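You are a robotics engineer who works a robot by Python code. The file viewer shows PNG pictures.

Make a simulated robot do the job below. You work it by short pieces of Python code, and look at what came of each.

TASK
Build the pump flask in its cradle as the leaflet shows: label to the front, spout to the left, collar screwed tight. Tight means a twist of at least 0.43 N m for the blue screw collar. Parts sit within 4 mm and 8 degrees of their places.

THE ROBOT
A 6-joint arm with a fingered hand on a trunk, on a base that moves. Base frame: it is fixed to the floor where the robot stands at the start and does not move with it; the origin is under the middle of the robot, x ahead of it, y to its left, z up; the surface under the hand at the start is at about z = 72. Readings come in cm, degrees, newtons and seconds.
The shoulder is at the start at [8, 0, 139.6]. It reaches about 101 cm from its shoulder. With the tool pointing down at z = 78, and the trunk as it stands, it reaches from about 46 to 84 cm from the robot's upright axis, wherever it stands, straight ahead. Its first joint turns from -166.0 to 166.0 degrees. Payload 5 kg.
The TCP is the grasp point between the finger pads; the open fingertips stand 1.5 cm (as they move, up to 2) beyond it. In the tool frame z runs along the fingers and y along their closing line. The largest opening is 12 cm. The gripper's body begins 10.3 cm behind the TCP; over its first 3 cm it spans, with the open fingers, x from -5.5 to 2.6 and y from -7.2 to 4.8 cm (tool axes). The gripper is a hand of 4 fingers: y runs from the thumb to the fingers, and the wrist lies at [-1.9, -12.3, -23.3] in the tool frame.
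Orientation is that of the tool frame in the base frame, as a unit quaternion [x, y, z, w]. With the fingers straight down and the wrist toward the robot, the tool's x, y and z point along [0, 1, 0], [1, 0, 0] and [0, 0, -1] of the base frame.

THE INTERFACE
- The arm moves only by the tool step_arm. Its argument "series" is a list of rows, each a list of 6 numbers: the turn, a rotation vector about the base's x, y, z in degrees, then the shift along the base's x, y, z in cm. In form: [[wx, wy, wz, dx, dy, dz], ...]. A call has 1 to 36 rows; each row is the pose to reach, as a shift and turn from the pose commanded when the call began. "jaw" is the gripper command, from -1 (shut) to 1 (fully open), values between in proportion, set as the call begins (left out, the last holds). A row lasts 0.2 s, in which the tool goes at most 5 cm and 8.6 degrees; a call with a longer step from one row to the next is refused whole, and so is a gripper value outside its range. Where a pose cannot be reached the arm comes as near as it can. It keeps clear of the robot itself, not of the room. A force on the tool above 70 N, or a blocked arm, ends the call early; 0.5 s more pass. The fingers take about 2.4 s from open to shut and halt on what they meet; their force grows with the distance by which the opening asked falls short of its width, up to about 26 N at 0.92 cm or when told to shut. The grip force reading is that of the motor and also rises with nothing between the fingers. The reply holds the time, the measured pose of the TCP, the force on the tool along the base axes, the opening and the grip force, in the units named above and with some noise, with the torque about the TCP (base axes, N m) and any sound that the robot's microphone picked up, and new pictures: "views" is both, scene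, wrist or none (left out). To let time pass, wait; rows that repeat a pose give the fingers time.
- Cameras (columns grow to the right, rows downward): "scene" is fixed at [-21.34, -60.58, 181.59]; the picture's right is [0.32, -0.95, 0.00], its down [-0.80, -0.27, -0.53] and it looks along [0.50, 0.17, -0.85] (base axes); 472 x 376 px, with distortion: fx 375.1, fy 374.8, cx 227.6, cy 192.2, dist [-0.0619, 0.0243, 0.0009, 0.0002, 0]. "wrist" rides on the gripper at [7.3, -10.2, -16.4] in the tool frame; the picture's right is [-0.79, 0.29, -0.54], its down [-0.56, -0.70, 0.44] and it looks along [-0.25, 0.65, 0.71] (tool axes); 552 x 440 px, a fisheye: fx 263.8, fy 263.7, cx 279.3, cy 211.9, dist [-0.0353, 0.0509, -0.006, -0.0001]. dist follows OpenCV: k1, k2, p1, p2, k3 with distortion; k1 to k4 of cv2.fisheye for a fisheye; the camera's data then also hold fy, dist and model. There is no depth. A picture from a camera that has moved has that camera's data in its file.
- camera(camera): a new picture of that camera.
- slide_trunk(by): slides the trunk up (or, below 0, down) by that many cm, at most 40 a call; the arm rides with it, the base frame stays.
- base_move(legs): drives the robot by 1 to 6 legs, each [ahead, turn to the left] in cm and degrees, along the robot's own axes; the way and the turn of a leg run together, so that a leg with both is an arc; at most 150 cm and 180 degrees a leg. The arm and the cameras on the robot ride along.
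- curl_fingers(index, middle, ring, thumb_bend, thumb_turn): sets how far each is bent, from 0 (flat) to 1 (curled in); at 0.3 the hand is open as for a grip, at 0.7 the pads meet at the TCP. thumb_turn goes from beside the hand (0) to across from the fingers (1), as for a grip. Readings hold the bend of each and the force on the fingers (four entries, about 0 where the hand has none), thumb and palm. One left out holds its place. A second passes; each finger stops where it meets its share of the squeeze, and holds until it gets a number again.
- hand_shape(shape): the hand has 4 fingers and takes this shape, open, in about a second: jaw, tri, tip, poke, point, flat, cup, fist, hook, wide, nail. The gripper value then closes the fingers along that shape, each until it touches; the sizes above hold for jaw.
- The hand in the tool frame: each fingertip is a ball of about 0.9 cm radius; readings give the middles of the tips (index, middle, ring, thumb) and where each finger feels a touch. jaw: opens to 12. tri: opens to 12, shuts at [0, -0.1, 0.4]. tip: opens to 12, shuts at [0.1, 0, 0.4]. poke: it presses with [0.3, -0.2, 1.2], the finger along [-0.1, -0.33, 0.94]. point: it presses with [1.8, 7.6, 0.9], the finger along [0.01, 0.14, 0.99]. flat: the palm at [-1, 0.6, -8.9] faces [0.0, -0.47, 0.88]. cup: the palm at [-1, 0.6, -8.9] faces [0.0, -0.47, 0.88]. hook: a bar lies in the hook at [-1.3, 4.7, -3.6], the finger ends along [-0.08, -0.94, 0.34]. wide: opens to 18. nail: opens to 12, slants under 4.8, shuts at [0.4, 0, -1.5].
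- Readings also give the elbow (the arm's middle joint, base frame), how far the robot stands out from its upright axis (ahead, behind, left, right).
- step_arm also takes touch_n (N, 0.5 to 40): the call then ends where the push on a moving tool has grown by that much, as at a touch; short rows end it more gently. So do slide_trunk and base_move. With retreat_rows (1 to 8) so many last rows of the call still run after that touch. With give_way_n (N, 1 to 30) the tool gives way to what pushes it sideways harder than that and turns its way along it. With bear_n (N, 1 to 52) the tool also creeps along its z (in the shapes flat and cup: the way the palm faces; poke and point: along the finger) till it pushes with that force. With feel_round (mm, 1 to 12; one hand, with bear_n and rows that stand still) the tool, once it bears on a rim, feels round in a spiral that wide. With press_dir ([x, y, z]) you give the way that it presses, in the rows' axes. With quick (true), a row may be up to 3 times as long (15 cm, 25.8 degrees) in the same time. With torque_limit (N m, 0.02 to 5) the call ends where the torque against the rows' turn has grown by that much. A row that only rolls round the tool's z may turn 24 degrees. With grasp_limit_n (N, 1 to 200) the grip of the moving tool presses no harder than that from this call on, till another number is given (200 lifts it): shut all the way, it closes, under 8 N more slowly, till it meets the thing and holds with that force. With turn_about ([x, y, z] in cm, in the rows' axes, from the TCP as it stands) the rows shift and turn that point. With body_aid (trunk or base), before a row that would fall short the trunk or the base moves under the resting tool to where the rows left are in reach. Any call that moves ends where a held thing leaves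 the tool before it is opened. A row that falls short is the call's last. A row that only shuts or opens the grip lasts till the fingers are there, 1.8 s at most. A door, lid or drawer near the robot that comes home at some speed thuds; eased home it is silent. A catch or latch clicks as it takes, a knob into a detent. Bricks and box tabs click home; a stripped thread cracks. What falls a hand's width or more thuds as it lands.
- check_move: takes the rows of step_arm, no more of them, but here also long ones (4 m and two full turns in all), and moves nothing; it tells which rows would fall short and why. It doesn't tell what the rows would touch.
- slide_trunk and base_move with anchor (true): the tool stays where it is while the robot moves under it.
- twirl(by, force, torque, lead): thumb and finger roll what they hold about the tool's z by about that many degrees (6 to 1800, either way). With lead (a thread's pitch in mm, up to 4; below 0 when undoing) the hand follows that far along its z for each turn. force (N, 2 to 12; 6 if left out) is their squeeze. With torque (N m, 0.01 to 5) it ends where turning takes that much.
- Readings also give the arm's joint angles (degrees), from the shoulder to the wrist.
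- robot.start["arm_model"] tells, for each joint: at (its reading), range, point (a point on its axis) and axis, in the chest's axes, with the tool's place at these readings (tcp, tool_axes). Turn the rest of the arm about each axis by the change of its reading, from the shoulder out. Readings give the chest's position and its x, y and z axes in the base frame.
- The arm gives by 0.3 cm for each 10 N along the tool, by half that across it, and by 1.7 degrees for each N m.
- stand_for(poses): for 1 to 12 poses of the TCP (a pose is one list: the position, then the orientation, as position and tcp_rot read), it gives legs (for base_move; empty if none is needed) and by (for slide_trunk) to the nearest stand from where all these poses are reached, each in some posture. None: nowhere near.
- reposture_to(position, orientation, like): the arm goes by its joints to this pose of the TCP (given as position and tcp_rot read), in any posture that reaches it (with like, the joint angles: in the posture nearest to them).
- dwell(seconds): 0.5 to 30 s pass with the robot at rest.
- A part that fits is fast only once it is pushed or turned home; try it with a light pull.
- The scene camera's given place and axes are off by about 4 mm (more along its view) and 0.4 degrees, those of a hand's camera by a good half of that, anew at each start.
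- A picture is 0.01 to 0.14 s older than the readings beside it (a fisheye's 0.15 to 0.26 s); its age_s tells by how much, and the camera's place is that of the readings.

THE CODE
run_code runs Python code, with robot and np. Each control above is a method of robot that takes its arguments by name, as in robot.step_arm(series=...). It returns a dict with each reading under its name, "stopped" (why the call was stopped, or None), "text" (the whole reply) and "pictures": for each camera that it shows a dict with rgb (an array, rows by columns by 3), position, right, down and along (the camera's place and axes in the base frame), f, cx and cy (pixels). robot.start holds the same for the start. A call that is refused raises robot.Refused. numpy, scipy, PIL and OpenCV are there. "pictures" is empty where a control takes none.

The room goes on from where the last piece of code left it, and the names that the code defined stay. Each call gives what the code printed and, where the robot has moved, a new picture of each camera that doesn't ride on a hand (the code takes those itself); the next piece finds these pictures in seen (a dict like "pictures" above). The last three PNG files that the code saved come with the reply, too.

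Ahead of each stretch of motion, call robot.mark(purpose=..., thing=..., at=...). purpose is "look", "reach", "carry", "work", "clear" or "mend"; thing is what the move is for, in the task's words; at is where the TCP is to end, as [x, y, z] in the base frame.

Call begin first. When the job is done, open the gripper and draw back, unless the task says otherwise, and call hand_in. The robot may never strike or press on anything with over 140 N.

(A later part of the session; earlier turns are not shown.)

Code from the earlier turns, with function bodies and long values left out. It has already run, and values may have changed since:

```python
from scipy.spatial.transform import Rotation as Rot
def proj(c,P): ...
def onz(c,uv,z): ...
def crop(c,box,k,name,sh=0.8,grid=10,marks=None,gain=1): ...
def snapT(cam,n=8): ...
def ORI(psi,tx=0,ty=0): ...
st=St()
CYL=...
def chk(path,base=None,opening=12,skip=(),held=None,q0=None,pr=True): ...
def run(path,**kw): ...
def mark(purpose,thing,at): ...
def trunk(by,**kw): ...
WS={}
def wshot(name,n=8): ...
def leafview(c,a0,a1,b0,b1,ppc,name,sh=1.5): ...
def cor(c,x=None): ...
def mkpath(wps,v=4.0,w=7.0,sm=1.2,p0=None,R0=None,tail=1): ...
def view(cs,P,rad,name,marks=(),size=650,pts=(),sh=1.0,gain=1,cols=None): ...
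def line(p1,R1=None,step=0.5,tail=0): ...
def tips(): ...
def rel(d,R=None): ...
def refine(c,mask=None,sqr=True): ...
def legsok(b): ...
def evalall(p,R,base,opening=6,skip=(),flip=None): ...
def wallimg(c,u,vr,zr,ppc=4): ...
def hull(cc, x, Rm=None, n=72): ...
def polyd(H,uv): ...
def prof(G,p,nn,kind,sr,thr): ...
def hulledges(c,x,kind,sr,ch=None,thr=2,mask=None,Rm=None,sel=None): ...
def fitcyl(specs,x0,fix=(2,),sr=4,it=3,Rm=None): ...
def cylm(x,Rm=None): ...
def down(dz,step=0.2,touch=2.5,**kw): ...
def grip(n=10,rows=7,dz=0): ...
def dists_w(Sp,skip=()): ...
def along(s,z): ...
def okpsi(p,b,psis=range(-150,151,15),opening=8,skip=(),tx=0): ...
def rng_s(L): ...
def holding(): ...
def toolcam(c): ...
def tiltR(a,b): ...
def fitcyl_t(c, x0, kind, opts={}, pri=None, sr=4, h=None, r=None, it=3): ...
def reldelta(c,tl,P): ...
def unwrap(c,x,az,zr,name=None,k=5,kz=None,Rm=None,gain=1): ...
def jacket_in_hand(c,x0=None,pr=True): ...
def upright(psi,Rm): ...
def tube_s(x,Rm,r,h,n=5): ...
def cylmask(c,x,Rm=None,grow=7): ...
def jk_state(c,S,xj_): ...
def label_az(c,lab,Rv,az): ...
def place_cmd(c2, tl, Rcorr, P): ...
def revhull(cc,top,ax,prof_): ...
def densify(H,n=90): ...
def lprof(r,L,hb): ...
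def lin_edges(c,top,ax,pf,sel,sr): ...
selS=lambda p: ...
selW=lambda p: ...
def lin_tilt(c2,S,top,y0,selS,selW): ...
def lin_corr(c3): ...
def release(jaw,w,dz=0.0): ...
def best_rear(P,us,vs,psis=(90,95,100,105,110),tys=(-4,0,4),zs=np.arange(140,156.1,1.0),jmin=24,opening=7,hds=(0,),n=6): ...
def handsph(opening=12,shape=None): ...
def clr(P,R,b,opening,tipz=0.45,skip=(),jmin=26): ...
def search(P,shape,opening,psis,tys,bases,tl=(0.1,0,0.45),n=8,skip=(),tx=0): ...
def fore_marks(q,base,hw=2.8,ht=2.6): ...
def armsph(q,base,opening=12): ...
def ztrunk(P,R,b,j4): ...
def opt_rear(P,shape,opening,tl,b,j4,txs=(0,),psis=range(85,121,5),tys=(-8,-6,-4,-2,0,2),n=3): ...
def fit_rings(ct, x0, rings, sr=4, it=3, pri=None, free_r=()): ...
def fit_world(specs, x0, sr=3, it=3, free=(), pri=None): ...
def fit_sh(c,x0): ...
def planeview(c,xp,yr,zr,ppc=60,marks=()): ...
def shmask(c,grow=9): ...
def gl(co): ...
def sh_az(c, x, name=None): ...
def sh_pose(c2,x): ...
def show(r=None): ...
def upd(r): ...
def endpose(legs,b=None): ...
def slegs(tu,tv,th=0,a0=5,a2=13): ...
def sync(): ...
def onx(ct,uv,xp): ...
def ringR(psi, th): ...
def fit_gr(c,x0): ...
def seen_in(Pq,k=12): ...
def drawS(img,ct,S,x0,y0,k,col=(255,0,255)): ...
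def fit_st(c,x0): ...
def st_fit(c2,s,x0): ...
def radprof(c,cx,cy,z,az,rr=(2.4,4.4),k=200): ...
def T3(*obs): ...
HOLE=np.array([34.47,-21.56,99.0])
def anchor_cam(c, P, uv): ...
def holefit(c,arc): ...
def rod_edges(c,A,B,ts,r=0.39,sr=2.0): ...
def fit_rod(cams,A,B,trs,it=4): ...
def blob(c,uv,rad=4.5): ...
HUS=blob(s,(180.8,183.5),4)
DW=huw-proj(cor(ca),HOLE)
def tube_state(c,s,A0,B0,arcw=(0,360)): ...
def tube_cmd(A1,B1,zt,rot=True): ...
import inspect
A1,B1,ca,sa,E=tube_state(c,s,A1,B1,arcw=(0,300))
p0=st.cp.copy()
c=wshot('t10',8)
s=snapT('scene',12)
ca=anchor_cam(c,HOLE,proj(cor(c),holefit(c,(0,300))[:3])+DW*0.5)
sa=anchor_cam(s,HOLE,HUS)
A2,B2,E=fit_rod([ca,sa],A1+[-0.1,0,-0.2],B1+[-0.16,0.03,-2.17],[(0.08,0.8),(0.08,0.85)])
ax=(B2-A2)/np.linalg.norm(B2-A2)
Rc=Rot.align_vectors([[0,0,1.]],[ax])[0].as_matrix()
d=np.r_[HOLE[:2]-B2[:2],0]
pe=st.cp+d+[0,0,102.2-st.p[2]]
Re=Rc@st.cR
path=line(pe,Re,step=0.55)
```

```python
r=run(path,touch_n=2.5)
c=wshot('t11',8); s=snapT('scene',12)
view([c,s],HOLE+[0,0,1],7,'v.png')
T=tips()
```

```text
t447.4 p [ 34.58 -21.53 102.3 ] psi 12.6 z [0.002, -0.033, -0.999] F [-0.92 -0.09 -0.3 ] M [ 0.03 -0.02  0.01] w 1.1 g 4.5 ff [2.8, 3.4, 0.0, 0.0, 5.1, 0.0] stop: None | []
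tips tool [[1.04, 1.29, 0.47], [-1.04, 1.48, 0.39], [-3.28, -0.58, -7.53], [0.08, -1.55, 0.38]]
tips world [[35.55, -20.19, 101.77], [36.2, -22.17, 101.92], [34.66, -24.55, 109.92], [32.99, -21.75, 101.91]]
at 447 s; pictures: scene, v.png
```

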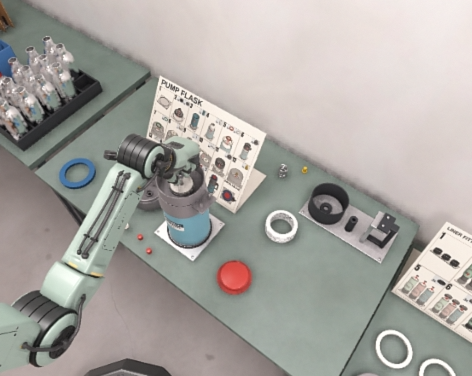

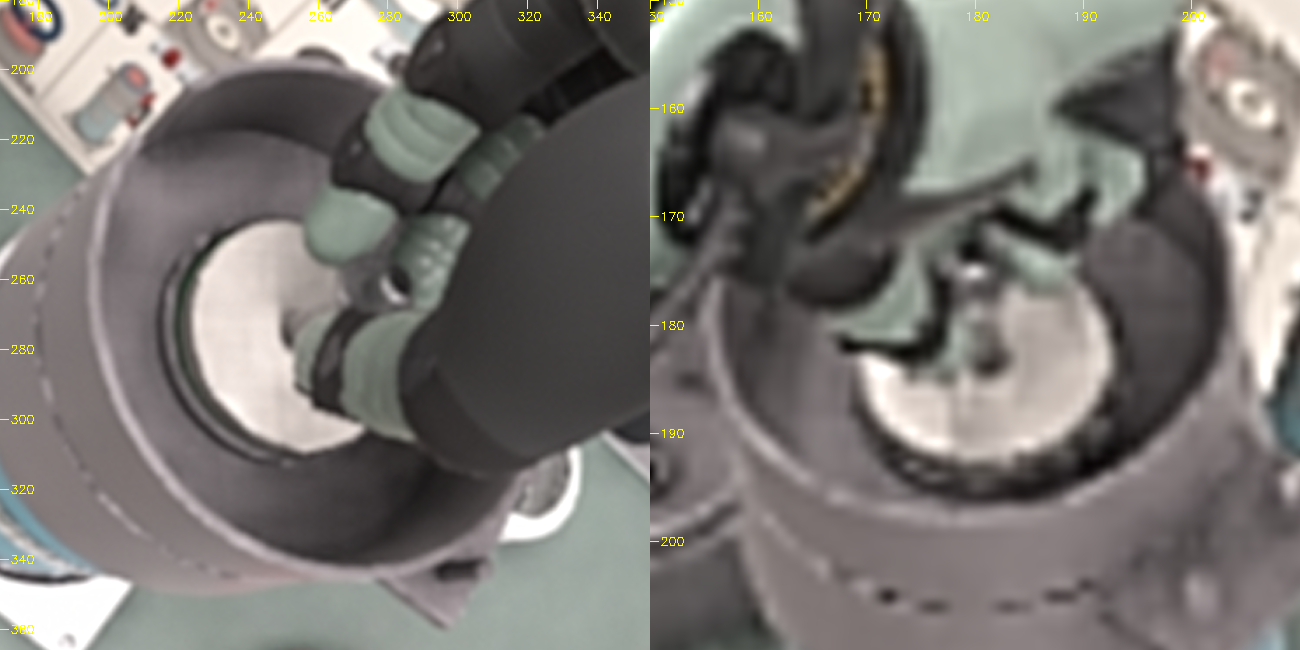

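```python
path=line(st.cp+np.array([-0.2,0.06,-0.8]),step=0.3)
p1=path[-1][0]
path+=[(p1-np.array([0,0,0.15*i]),st.cR) for i in range(1,10)]
r=run(path,touch_n=2.5)
print(st.r.get('touch'))
c=wshot('t12',8); s=snapT('scene',12)
view([c,s],HOLE+[0,0,1],5,'v.png')
T=tips()
```

```text
t450.2 p [ 34.12 -21.45 100.43] psi 12.6 z [0.004, -0.034, -0.999] F [ 0.45  0.88 -0.1 ] M [ 0.03 -0.    0.  ] w 1.2 g 5.3 ff [2.8, 3.6, 0.0, 0.0, 4.7, 0.0] stop: stopped in row 12: the force on the tool changed by as much as was asked; the commanded pose now lies on the row's line, as far along as the tool got | []
[[0.78, 0.76, 0.41], [-0.82, 0.92, 0.37], None, [0.07, -0.92, 0.31]]
tips tool [[1.07, 1.15, 0.45], [-1.04, 1.48, 0.39], [-3.28, -0.58, -7.53], [-0.07, -1.7, 0.28]]
tips world [[35.09, -20.22, 100.02], [35.87, -22.2, 100.15], [34.32, -24.57, 108.15], [32.56, -21.95, 100.24]]
at 450 s; pictures: scene, v.png
```

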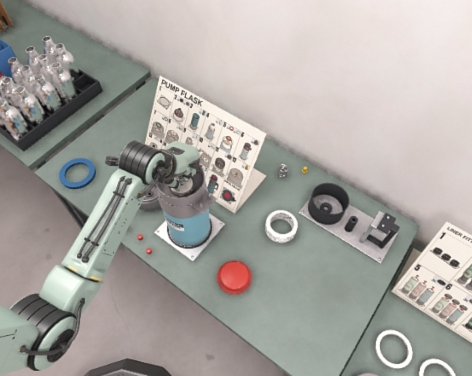

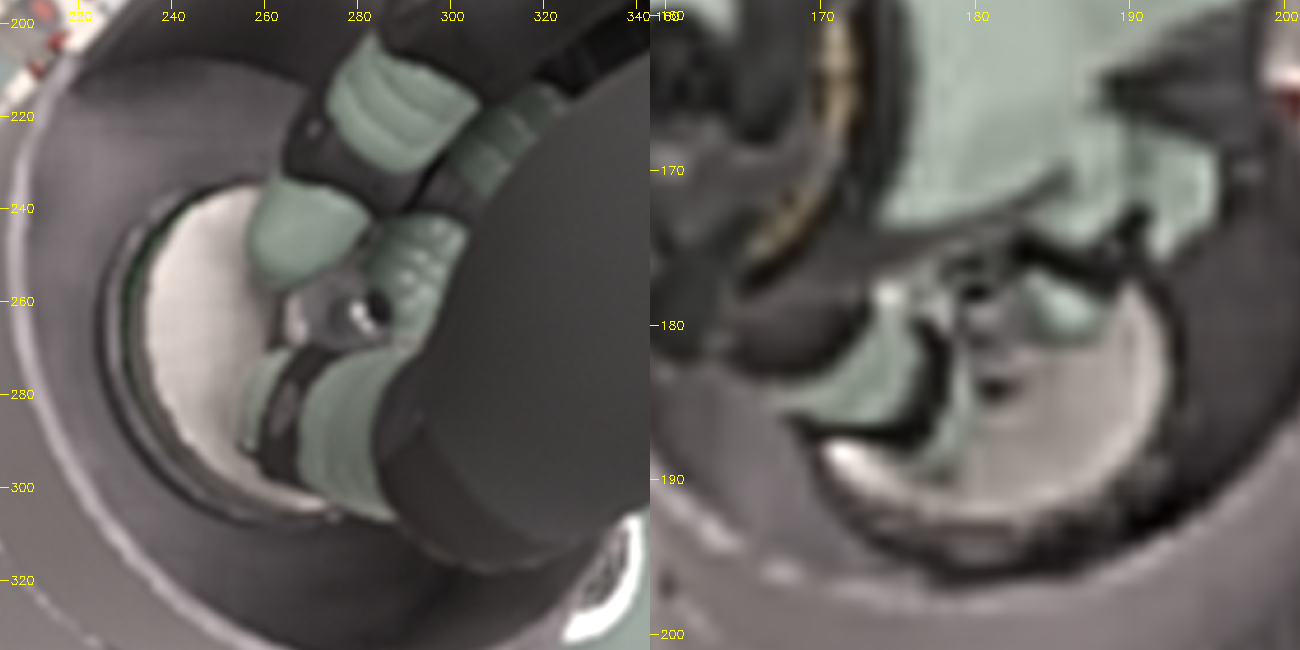

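```python
mark('clear','riser tube',[34.35,-21.5,102.6])
run([rel([0,0,0.05])]*3,jaw=-0.6)
print(st.r['gripper_width'],st.r['finger forces'])
run(line(st.cp+np.array([0.2,-0.05,2.2]),step=0.6,tail=2))
c=wshot('t13',8); s=snapT('scene',12)
view([c,s],HOLE+[0,0,0.5],4,'v.png',marks=[HOLE+[0,0,1.25]])
T=tips()
```

```text
t451.9 p [ 34.12 -21.47 100.45] psi 12.6 z [0.004, -0.034, -0.999] F [-0.57 -0.5   1.  ] M [ 0.01 -0.03 -0.02] w 2.42 g 0.1 ff [0.2, 0.1, 0.0, 0.0, 0.1, 0.0] stop: None | []
2.42 [0.2, 0.1, 0.0, 0.0, 0.1, 0.0]
t453.2 p [ 34.46 -21.48 102.67] psi 12.6 z [0.004, -0.034, -0.999] F [-0.26 -0.5   0.1 ] M [0.   0.02 0.  ] w 2.42 g 0.0 ff [0.0, 0.0, 0.0, 0.0, 0.0, 0.0] stop: None | []
tips tool [[1.03, 2.13, 0.46], [-1.03, 1.97, 0.51], [-3.34, -0.76, -6.48], [-0.02, -2.24, 0.37]]
tips world [[36.25, -20.07, 102.22], [36.55, -22.12, 102.24], [34.37, -24.73, 109.32], [32.22, -22.05, 102.37]]
at 453 s; pictures: scene, v.png
```

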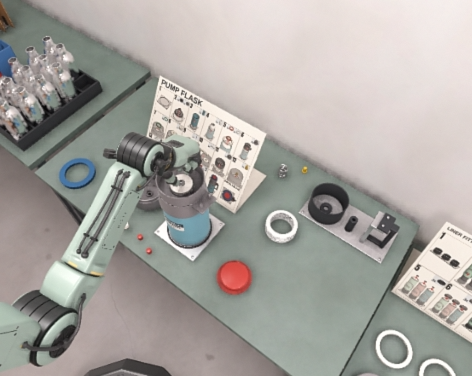

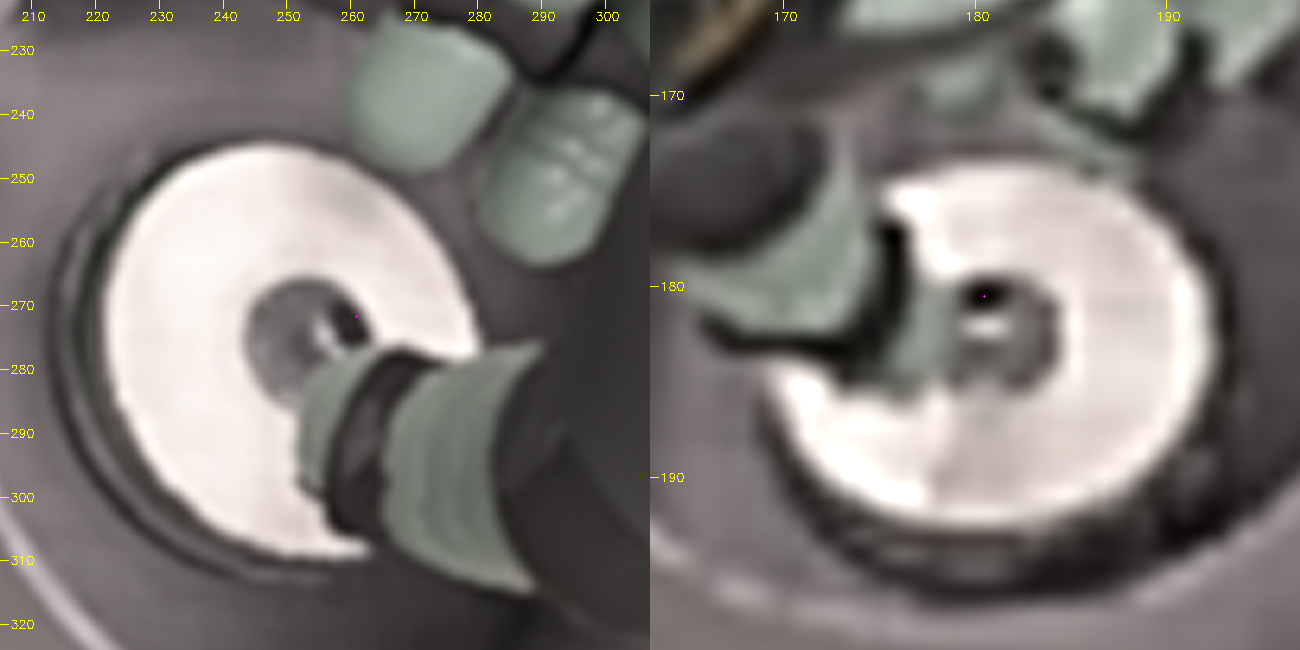

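```python
mark('work','riser tube',[34.46,-21.5,101.2])
run([rel([0,0,-0.1]),rel([0,0,-0.2]),rel([0,0,-0.3]),rel([0,0,-0.4])],jaw=-1,grasp_limit_n=20)
T=tips()
r=down(2.0,step=0.2,touch=2.5)
print(st.r.get('touch')); T=tips()
```

```text
t455.3 p [ 34.32 -21.39 102.45] psi 12.6 z [0.004, -0.034, -0.999] F [ 0.44 -0.38  0.2 ] M [-0.04 -0.    0.  ] w 0.0 g 19.7 ff [0.0, 0.0, 0.1, 0.1, 0.0, 0.1] stop: None | []
tips tool [[1.1, 0.43, 0.38], [-1.15, 0.19, 0.3], [-3.27, -0.75, -7.4], [0.14, -0.55, 0.18]]
tips world [[34.58, -20.18, 102.0], [34.85, -22.43, 102.16], [34.37, -24.44, 109.93], [33.84, -21.33, 102.24]]
t457.5 p [ 34.43 -21.6  101.28] psi 12.6 z [0.004, -0.034, -0.999] F [-0.34  0.41  0.  ] M [ 0.    0.02 -0.02] w 0.0 g 20.2 ff [0.0, 0.0, 0.1, 0.0, 0.1, 0.0] stop: stopped in row 8: the force on the tool changed by as much as was asked; the commanded pose now lies on the row's line, as far along as the tool got | []
None
tips tool [[1.1, 0.43, 0.38], [-1.15, 0.19, 0.3], [-3.29, -0.46, -7.85], [0.11, -0.39, 0.27]]
tips world [[34.68, -20.39, 100.83], [34.94, -22.63, 100.98], [34.74, -24.6, 109.2], [34.09, -21.53, 100.97]]
at 458 s; pictures: scene
```

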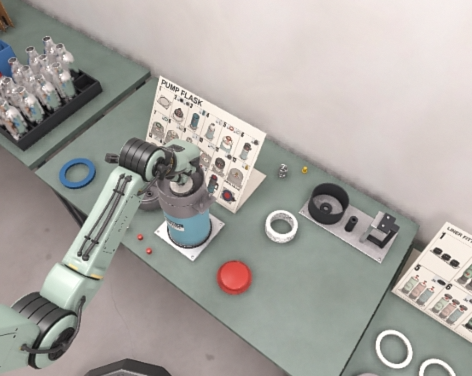

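```python
r=run([rel([0,0,0])]*7,bear_n=15,press_dir=[0,0,-1])
print(r['text'][-700:]); T=tips()
```

```text
t459.1 p [ 34.45 -21.65 101.14] psi 12.7 z [0.011, -0.029, -1.0] F [-1.74 -0.46 14.6 ] M [-0.05  0.07  0.01] w 0.0 g 20.2 ff [0.0, 0.0, 0.0, 0.0, 32.9, 0.0] stop: None | []
-0.03, 0.08, 0.01]
gripper_width: 0.0
gripper_force: 20.2
shape: tri
bend: [0.71, 0.71, 1.0, 0.71, 1.0]
finger forces: [0.0, 0.0, 0.0, 0.0, 32.9, 0.0]
fingertips: [[1.1, 0.43, 0.38], [-1.15, 0.19, 0.3], [-3.29, -0.46, -7.85], [0.11, -0.39, 0.27]]
touch: [-, -, -, [0.02, -0.16, 0.59]]
joint angles: [15.0, 14.5, 0.0, 93.8, 0.1, -71.2, -3.2]
elbow: [-19.49, -26.53, 117.44]
joints allow a turn about the tool's z of: [130.0, -120.0]
trunk travel left (down, up): [-83.7, 0.3]
robot x, y, heading: [-41.01, -26.0, 7.1]
stands out: [71.3, 29.6, 33.8, 33.8]
chest position: [-41.2, -25.73, 155.83]
chest axes: [[0.9922, 0.1245, 0.0017], [-0.1245, 0.9922, -0.0004], [-0.0017, 0.0001, 1.0]]
stops so far: 1
tips tool [[1.1, 0.43, 0.38], [-1.15, 0.19, 0.3], [-3.29, -0.46, -7.85], [0.11, -0.39, 0.27]]
tips world [[34.69, -20.33, 100.72], [34.95, -22.58, 100.87], [34.7, -24.56, 109.08], [34.1, -21.47, 100.86]]
at 459 s; pictures: scene
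```

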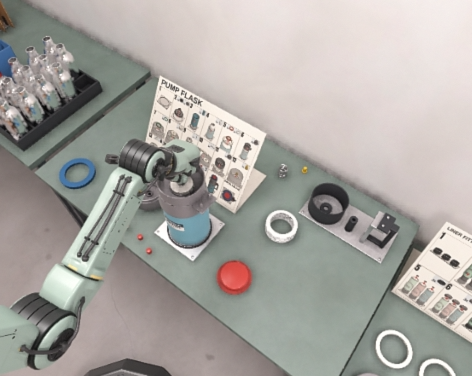

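```python
print(seen_in([22,0,73.5]))
```

```text
[(42, 'ln_p4', 69, -87), (43, 'ln_p2', 69, -87), (43, 'ln_p3', 70, -88), (44, 'gr_p3', 61, -94), (44, 'gr_p4', 61, -94), (44, 'gr_r', 60, -94), (44, 'or_done', 67, -88), (44, 'or_p3', 67, -88), (44, 'or_p4', 67, -88), (45, 'gr_p2', 61, -94), (45, 'or_p2', 68, -88), (45, 'wr_p', 74, -77)]
at 459 s; pictures: none, as the robot has not moved
```

```python
L=seen_in([22,0,73.5],200); print(L)
```

```text
[(42, 'ln_p4', 69, -87), (43, 'ln_p2', 69, -87), (43, 'ln_p3', 70, -88), (44, 'gr_p3', 61, -94), (44, 'gr_p4', 61, -94), (44, 'gr_r', 60, -94), (44, 'or_done', 67, -88), (44, 'or_p3', 67, -88), (44, 'or_p4', 67, -88), (45, 'gr_p2', 61, -94), (45, 'or_p2', 68, -88), (45, 'wr_p', 74, -77), (46, 'or_p', 69, -87), (46, 't12', 70, -88), (47, 'ln_done', 72, -87), (47, 'st_p2', 68, -89), (47, 'st_r', 68, -89), (47, 'st_t4', 68, -91), (47, 'st_t5', 68, -90), (47, 'wr_done', 75, -75), (48, 'st_t2', 69, -88), (48, 'st_t3', 69, -86), (48, 't11', 70, -87), (48, 't13', 71, -88), (49, 'gr_0', 85, -17), (49, 'st_p', 69, -88), (49, 'st_t', 69, -88), (50, 'sh_done', 59, -91), (50, 'sh_p5', 59, -91), (50, 'sh_p6', 59, -91), (51, 'gr_done', 74, -87), (51, 'sh_p3', 59, -90), (51, 'sh_p4', 59, -90), (51, 'sh_pull', 59, -90), (51, 'sh_pull2', 59, -90), (53, 'sh_p2', 61, -90), (55, 'sh_p', 66, -91), (58, 'ln_p1', 75, -86), (62, 'ln_p', 76, -86), (66, 't10', 76, -85), (68, 't9', 76, -85), (68, 'tb_p2', 76, -87), (68, 'tb_p3', 76, -85), (71, 'tb_p', 77, -88), (75, 'jk_c', 26, -77), (76, 'jk_l', 28, -77), (77, 'jk_h', 29, -77)]
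at 459 s; pictures: none, as the robot has not moved
```

```python
view([WS[n] for n in ('ln_p4','gr_p3','wr_p','gr_0','sh_done','jk_c')],np.array([22,0,73.5]),8,'v.png',size=500,cols=3)
o=leafview(WS['L1'],0,1,0,1,30,'leaf.png')
print(o.shape)
```

```text
(900, 1260, 3)
at 459 s; pictures: v.png, leaf.png
```

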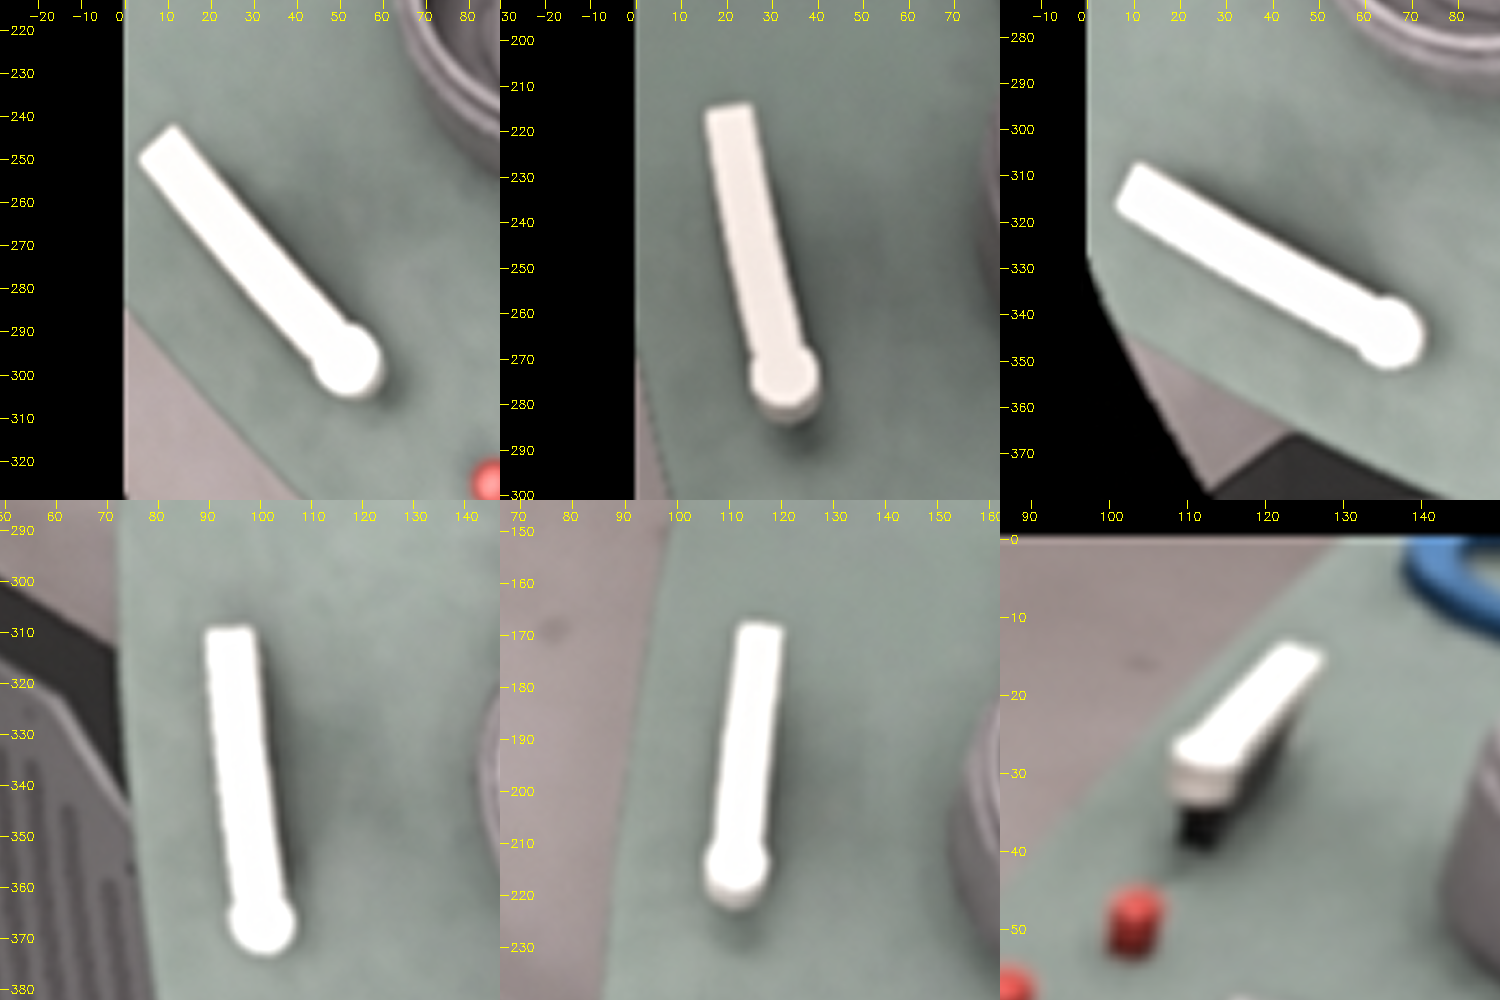

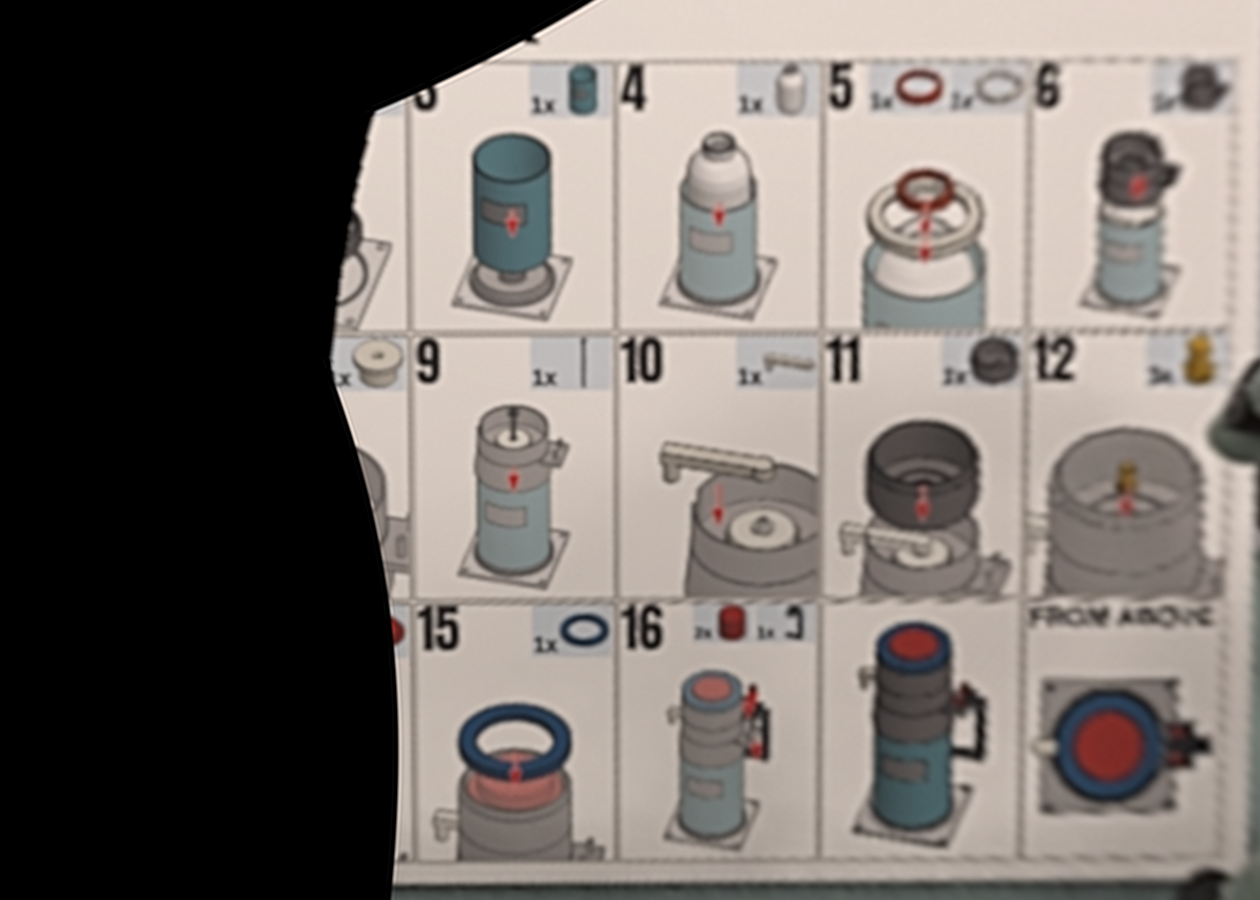

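```python
N=('ln_p4','gr_p3','wr_p','gr_0','sh_done','jk_c')
hub=[(52.3,296.5),(32.6,272.3),(65.3,343.7),(100.5,366.5),(111.3,213.7),(112.3,27)]
end=[(7.5,246),(20.6,214.7),(8.7,311.3),(93.8,309.5),(116,167.8),(125,14.3)]
print(T3(*[(WS[n],p) for n,p in zip(N,hub)])); print(T3(*[(WS[n],p) for n,p in zip(N,end)]))
for n,p,q in zip(N,hub,end): print(n,onz(cor(WS[n]),p,75.3).round(2),onz(cor(WS[n]),q,75.3).round(2))
print(CYL)
```

```text
[21.9  -5.42 75.95] [1.46, 1.75, 1.1, 0.59, 1.05, 0.71]
[21.9  -5.42 75.95]
[21.9   3.84 75.79] [0.99, 0.92, 1.08, 0.86, 1.12, 0.22]
[21.9   3.84 75.79]
ln_p4 [22.08 -5.26 75.3 ] [22.02  4.13 75.3 ]
gr_p3 [22.05 -4.92 75.3 ] [22.05  4.25 75.3 ]
wr_p [21.96 -5.43 75.3 ] [21.99  3.93 75.3 ]
gr_0 [21.75 -5.43 75.3 ] [21.7  3.9 75.3]
sh_done [21.72 -5.11 75.3 ] [21.69  4.27 75.3 ]
jk_c [21.45 -4.28 75.3 ] [21.66  4.84 75.3 ]
{'handle': [67, -71, 6, 87], 'tape': [51.8, -45.5, 5.2, 76], 'button': [29.2, -43.2, 5.3, 75.5], 'head': [35.85, -2.2, 6.4, 78.5], 'collar': [26.6, 24.5, 6.6, 74], 'spring': [70.3, -33.5, 1.7, 77], 'valve': [76.2, -39.3, 1.1, 74.3], 'bottles': [52, 62, 19, 98], 'flask': [34.6, -21.55, 6.9, 101.5], 'holder': [67.64, -53.05, 6, 79.4], 'bracket': [34.55, -30, 3.4, 98.9]}
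at 459 s; pictures: none, as the robot has not moved
```

```python
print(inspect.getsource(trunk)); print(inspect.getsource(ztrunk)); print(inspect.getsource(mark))
for zt in (155.7,152,149,146,143):
    b=st.base.copy(); b[3]=zt
    print('trunk',zt)
    for nm,p,op,sk in (('spout',[21.9,-4.2,75.9],4,()),('spout over',[34.5,-20.4,108],2,('flask',)),('spout seat',[34.5,-20.4,100.3],2,('flask','bracket')),('head',[35.85,-2.2,76.0],15,('head',)),('head over',[34.5,-21.5,112],13,('flask',))):
        print('  ',nm,okpsi(p,b,range(-90,91,15),op,sk))
```

```text
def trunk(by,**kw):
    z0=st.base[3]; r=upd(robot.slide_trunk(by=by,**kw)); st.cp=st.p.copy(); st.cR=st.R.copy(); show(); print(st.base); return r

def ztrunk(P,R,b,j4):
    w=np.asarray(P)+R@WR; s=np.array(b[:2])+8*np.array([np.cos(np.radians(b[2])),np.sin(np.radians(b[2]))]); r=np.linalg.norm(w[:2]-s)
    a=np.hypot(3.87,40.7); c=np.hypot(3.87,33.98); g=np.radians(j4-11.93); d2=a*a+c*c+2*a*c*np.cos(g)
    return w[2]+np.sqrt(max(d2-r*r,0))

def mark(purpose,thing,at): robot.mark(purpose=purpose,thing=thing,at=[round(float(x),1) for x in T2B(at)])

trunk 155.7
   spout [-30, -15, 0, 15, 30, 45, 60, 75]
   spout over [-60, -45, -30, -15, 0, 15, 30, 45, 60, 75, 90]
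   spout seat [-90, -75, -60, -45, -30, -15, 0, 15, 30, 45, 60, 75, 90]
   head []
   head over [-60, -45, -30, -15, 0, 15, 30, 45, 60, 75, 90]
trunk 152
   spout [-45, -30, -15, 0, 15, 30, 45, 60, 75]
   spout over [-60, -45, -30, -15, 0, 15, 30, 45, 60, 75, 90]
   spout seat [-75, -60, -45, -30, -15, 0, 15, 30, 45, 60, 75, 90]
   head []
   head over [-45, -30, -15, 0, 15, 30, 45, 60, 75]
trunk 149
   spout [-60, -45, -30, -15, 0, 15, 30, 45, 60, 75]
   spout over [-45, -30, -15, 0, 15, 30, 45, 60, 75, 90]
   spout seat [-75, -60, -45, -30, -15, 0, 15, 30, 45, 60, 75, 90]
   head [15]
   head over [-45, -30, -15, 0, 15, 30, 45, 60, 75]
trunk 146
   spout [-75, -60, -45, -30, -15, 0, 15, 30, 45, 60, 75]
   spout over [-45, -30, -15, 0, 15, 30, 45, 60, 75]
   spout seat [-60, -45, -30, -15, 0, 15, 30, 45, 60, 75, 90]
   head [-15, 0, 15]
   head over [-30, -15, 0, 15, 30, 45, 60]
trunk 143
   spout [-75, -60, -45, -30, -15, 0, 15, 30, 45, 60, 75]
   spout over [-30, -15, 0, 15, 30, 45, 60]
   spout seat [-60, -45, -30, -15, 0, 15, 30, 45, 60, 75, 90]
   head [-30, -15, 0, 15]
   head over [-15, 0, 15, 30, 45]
at 459 s; pictures: none, as the robot has not moved
```

```python
print(evalall(np.array([21.9,-4.2,75.9]),ORI(0),st.base,4))
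print(st.cp,st.p)
p0=st.p.copy()
path=mkpath([(p0+[0,0,1.0],st.R,1.0),(p0+[0,0,6],st.R,2.5),(np.array([27,-10,106.]),ORI(6)),(np.array([21.9,-4.2,94.]),ORI(0)),(np.array([21.9,-4.2,81.]),ORI(0),3)],v=4,tail=2)
chk(path,opening=4)
```

```text
[{'q': array([-14.,  16.,   0.,  48., -37., -40.,  63.]), 'arm': 17.0, 'ak': 'flask', 'hand': 2.3, 'hk': 'head', 'col': 7.1, 'jm': 46}, {'q': array([ -14.,   16.,    0.,   48.,  143.,   40., -117.]), 'arm': 17.0, 'ak': 'flask', 'hand': 2.3, 'hk': 'head', 'col': 7.1, 'jm': 21}]
[ 34.45 -21.65 101.14] [ 34.45 -21.65 101.14]
rows 20 bad [] col 6.6 maxdq 6.3 qend [-14.  11.   0.  64. -30. -49.  54.] 
   [(('hand', 'flask'), (-0.9, 1)), (('hand', 'head'), (4.2, 19)), (('hand', 'bracket'), (4.3, 0)), (('hand', 'table'), (7.6, 17)), (('arm', 'flask'), (17.3, 17))]
at 459 s; pictures: none, as the robot has not moved
```

```python
mark('clear','riser tube',[34.45,-21.6,104])
run([rel([0,0,0.8]),rel([0,0,2.0]),rel([0,0,3.5])]); sync()
mark('reach','spout',[21.9,-4.2,75.9])
path=mkpath([(st.cp+[0,0,2.5],st.R,2.5),(np.array([27,-10,106.]),ORI(6)),(np.array([21.9,-4.2,94.]),ORI(0)),(np.array([21.9,-4.2,80.5]),ORI(0),3)],v=4,tail=3)
run(path,jaw=-0.4)
c=wshot('sp_0',10); s=snapT('scene',12)
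view([c,s],np.array([21.9,-2,75.9]),7,'v.png',marks=[[21.9,-5.42,75.9],[21.9,3.85,75.85]])
T=tips()
```

```text
t460.2 p [ 34.49 -21.49 103.87] psi 12.6 z [0.002, -0.033, -0.999] F [-0.13  0.06 -0.1 ] M [-0.01 -0.    0.01] w 0.0 g 19.6 ff [0.0, 0.1, 0.0, 0.0, 0.0, 0.0] stop: None | []
t464.3 p [21.9  -4.09 80.44] psi 0.0 z [0.008, -0.003, -1.0] F [-0.17 -1.11  0.  ] M [0.01 0.   0.01] w 3.61 g 0.1 ff [0.1, 0.0, 0.0, 0.0, 0.0, 0.0] stop: None | []
tips tool [[1.07, 2.7, 0.47], [-1.09, 2.68, 0.5], [-3.25, -0.8, -6.5], [0.01, -2.83, 0.25]]
tips world [[24.52, -3.03, 79.99], [24.5, -5.19, 79.96], [20.98, -7.34, 86.95], [18.99, -4.11, 80.17]]
at 464 s; pictures: scene, v.png
```

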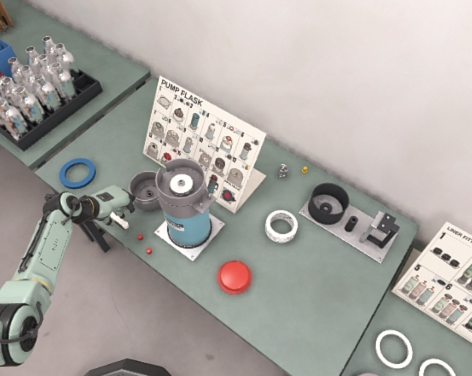

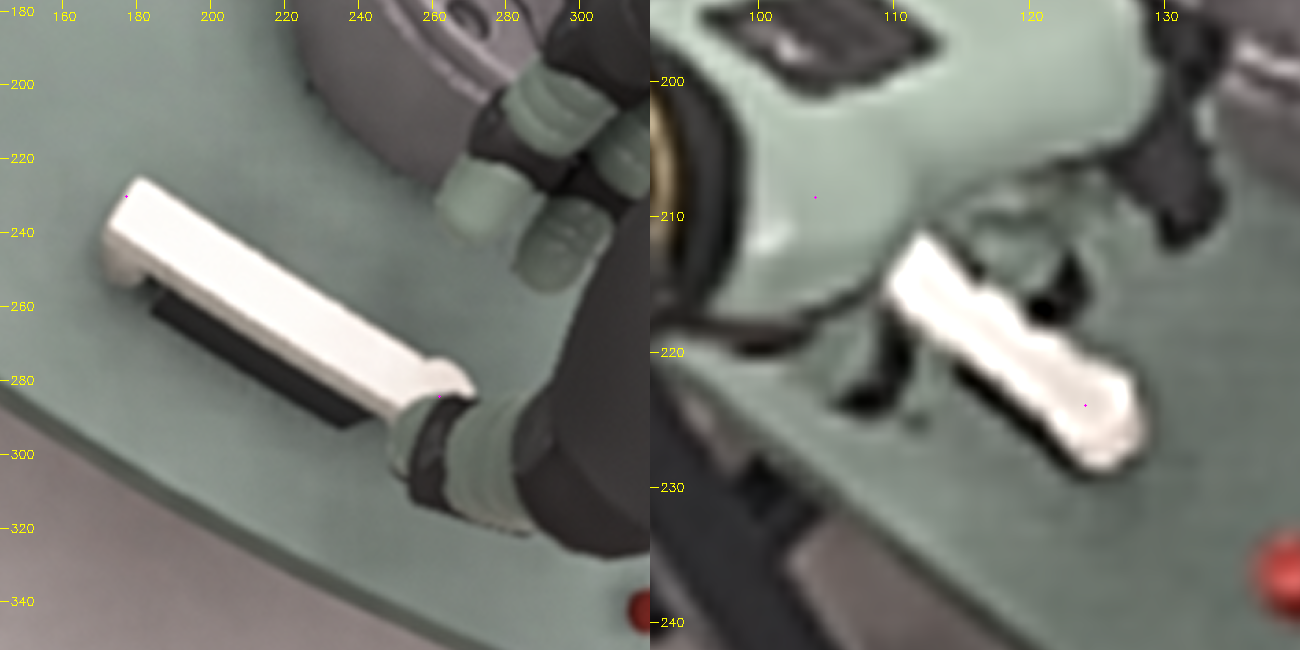

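```python
view([c],np.array([21.9,1.8,75.3]),2.6,'v1.png',size=900,gain=1.0)
view([c],np.array([21.9,-4.2,75.3]),2.6,'v2.png',size=900,gain=1.0)
for z in (76.2,75.9,75.6,75.3,75.0):
    print(z,[onz(cor(c),p,z).round(2)[:2].tolist() for p in [(180.7,224.8),(171.3,237.0),(258,274.5),(252,287.5)]], onz(cor(s),(124.6,224.3),z).round(2))
print([onz(cor(c),p,72).round(2) for p in [(183.5,261.5),(236,293.3),(242.5,289.5)]])
print(cor(c)['position'],cor(s)['position'])
```

```text
76.2 [[22.36, 3.83], [20.86, 3.92], [22.42, -4.57], [20.93, -4.5]] [21.82 -5.81 76.2 ]
75.9 [[22.52, 3.84], [21.0, 3.93], [22.58, -4.68], [21.07, -4.62]] [21.89 -5.64 75.9 ]
75.6 [[22.68, 3.84], [21.14, 3.94], [22.74, -4.8], [21.21, -4.73]] [21.95 -5.48 75.6 ]
75.3 [[22.84, 3.85], [21.28, 3.95], [22.9, -4.91], [21.35, -4.84]] [22.02 -5.31 75.3 ]
75.0 [[23.0, 3.86], [21.41, 3.96], [23.06, -5.02], [21.49, -4.95]] [22.09 -5.15 75.  ]
[array([21.28,  1.69, 72.  ]), array([21.33, -4.67, 72.  ]), array([22.1 , -5.17, 72.  ])]
[11.34  3.25 96.9 ] [ -1.61 -64.12 181.65]
at 464 s; pictures: v1.png, v2.png
```

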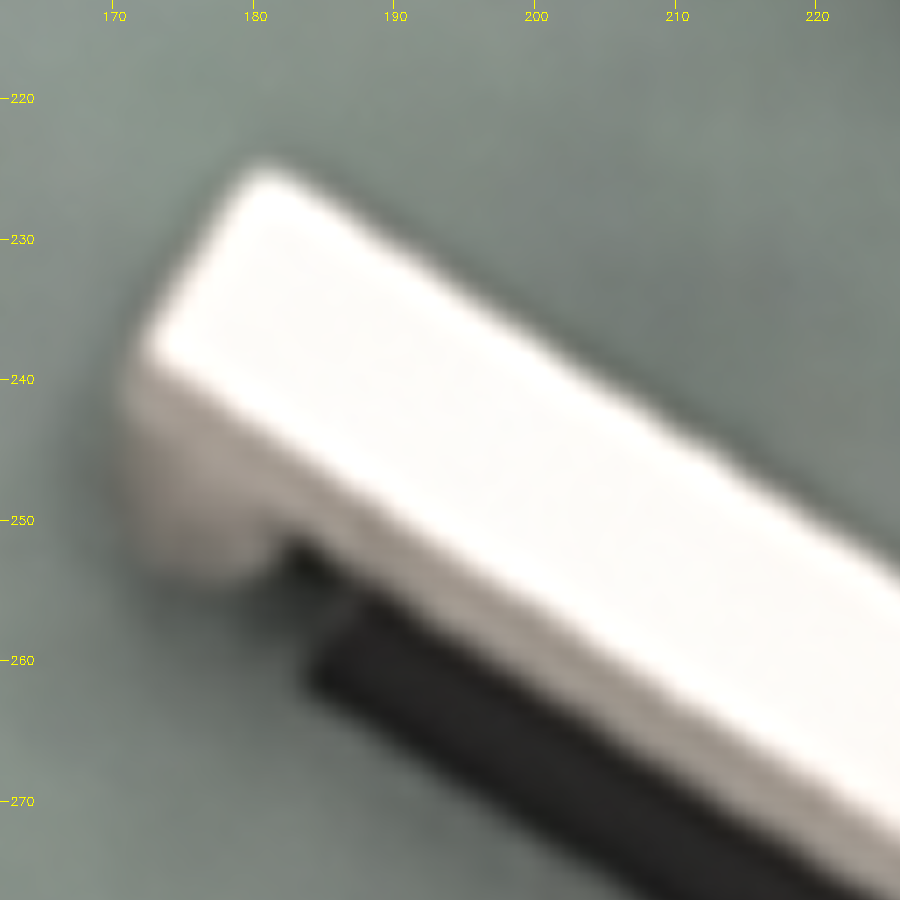

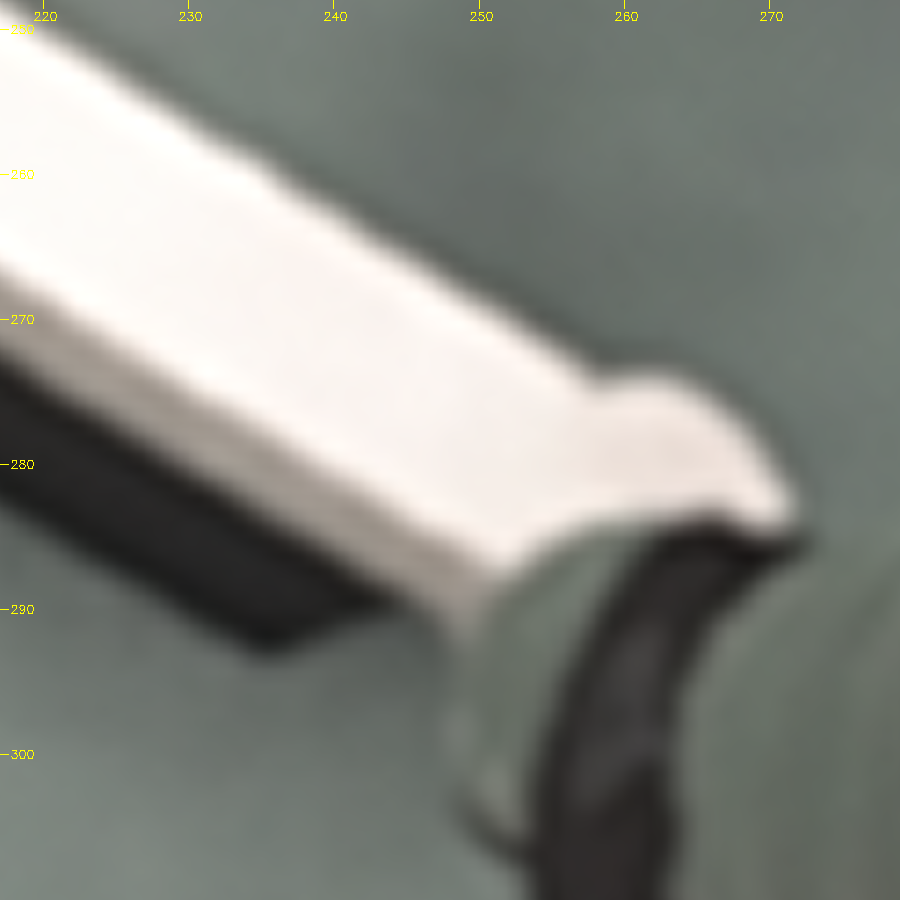

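```python
tgt=np.array([21.85,-4.25,75.97]); pc=st.cp+(tgt-st.p)
path=mkpath([(pc+[0,0,1.2],st.cR,2),(pc,st.cR,0.6)],v=2,tail=1)
run(path,jaw=-0.48)
c=wshot('sp_1',8); s=snapT('scene',10); T=tips()
view([c,s],np.array([21.9,-2,75.9]),7,'v.png',marks=[[21.85,-5.42,75.85],[21.85,3.85,75.85]])
```

```text
t466.2 p [21.74 -4.52 75.92] psi 0.0 z [0.008, -0.003, -1.0] F [0.42 0.98 0.3 ] M [ 0.03 -0.01  0.02] w 3.12 g 0.1 ff [0.0, 0.1, 0.1, 0.1, 0.0, 0.0] stop: None | []
tips tool [[1.07, 2.47, 0.39], [-1.02, 2.46, 0.43], [-3.25, -0.8, -6.5], [-0.05, -2.49, 0.47]]
tips world [[24.18, -3.42, 75.5], [24.18, -5.51, 75.46], [20.87, -7.72, 82.38], [19.23, -4.55, 75.39]]
at 466 s; pictures: scene, v.png
```

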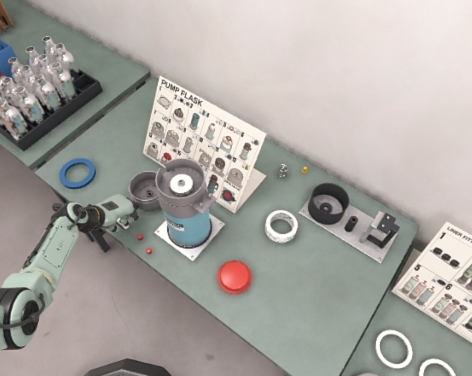

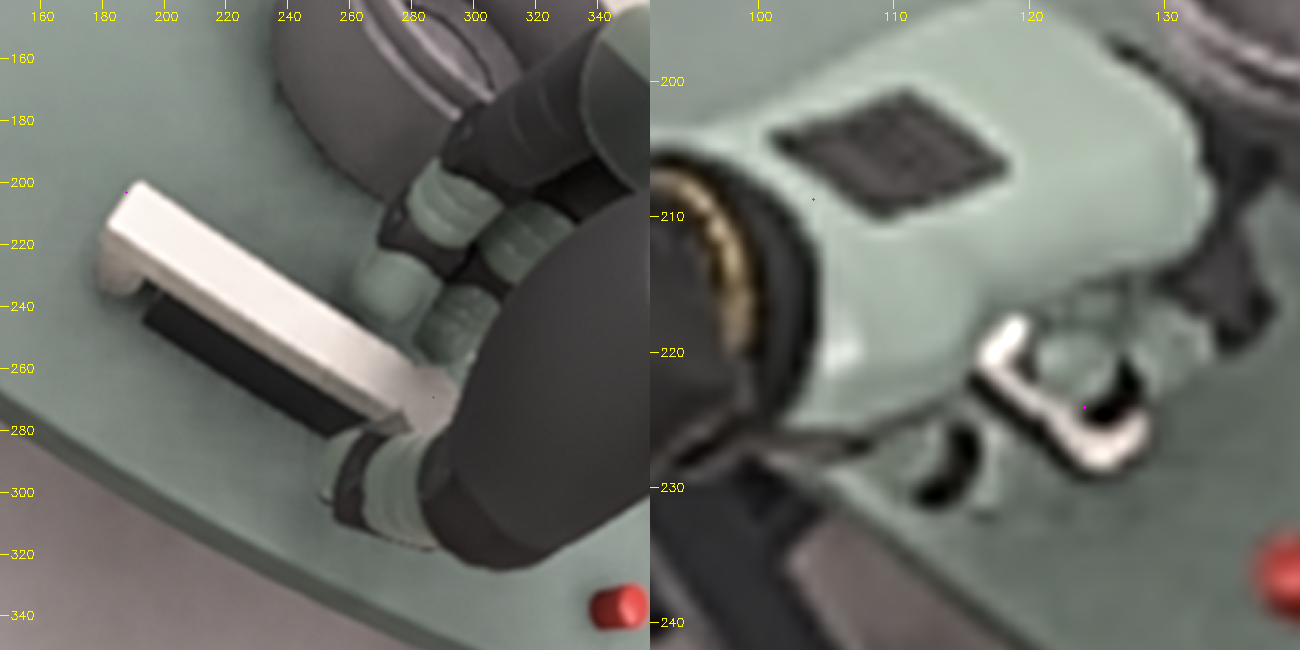

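```python
for z in (76.2,75.9,75.6,75.3):
    print(z,[onz(cor(c),p,z).round(2)[:2].tolist() for p in [(192,199),(181.3,213.5),(283.5,260),(276.5,273.5)]])
view([c],np.array([21.9,-4.2,75.3]),2.6,'v2.png',size=700,gain=1.0)
view([c],np.array([21.9,2.5,75.3]),2.6,'v1.png',size=700,gain=1.0)
```

```text
76.2 [[22.14, 3.74], [20.63, 3.77], [22.19, -4.71], [20.79, -4.53]]
75.9 [[22.34, 3.76], [20.8, 3.79], [22.39, -4.85], [20.97, -4.66]]
75.6 [[22.55, 3.77], [20.97, 3.8], [22.59, -4.99], [21.15, -4.8]]
75.3 [[22.75, 3.79], [21.15, 3.82], [22.8, -5.13], [21.33, -4.94]]
at 466 s; pictures: v2.png, v1.png
```

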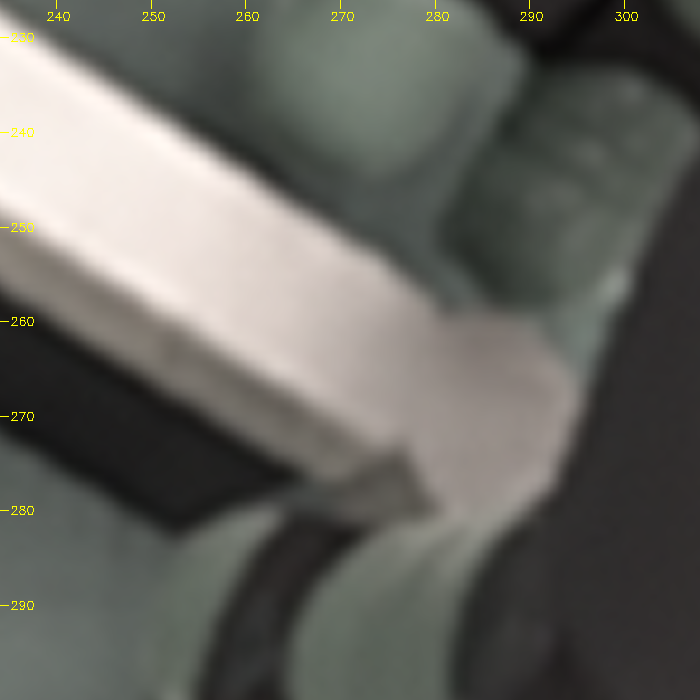

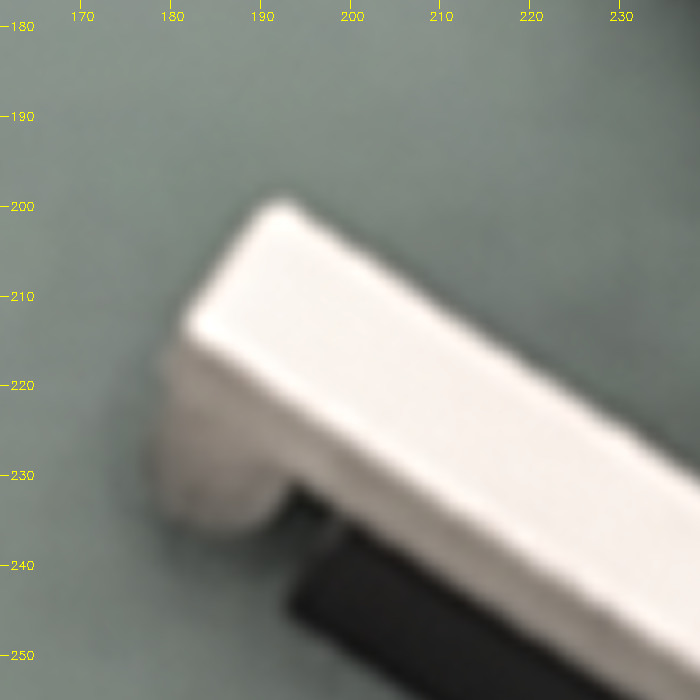

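```python
c0=WS['sp_0']
print(onz(cor(c0),(183.3,261.6),72),onz(cor(c),(192.6,245),72)); print(onz(cor(c0),(235.7,293.5),72),onz(cor(c),(252.7,282.6),72))
# red cap and head as further ties
for cc in (c0,c):
    cr=refine(cc,mask=None) if False else None
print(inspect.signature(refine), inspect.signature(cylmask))
print(cor(c0)['position'],cor(c)['position'])
```

```text
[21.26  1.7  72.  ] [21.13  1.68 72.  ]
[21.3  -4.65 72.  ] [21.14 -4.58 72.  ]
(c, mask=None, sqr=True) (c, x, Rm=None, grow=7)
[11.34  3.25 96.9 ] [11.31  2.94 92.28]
at 466 s; pictures: none, as the robot has not moved
```

```python
run([rel([0,0.3,-0.05])]*6,jaw=-1,grasp_limit_n=7); T=tips(); print(st.r.get('touch'))
c=wshot('sp_2',8); s=snapT('scene',10)
view([c,s],np.array([21.9,-2,75.9]),7,'v.png',marks=[[21.75,-5.46,75.75],[21.7,3.8,75.75]])
```

```text
t467.9 p [21.76 -4.14 75.9 ] psi 0.0 z [0.008, -0.003, -1.0] F [0.67 0.53 1.5 ] M [ 0.02 -0.03  0.01] w 1.07 g 5.4 ff [2.2, 3.0, 0.0, 0.0, 5.2, 0.0] stop: None | []
tips tool [[1.06, 1.68, 0.48], [-1.16, 1.36, 0.5], [-3.29, -0.81, -7.1], [-0.03, -1.77, 0.44]]
tips world [[23.44, -2.97, 75.4], [23.12, -5.19, 75.39], [20.9, -7.3, 82.98], [19.99, -4.06, 75.42]]
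[[1.23, 0.95, 0.47], [-1.15, 0.63, 0.42], None, [-0.11, -0.88, 0.42]]
at 468 s; pictures: scene, v.png
```

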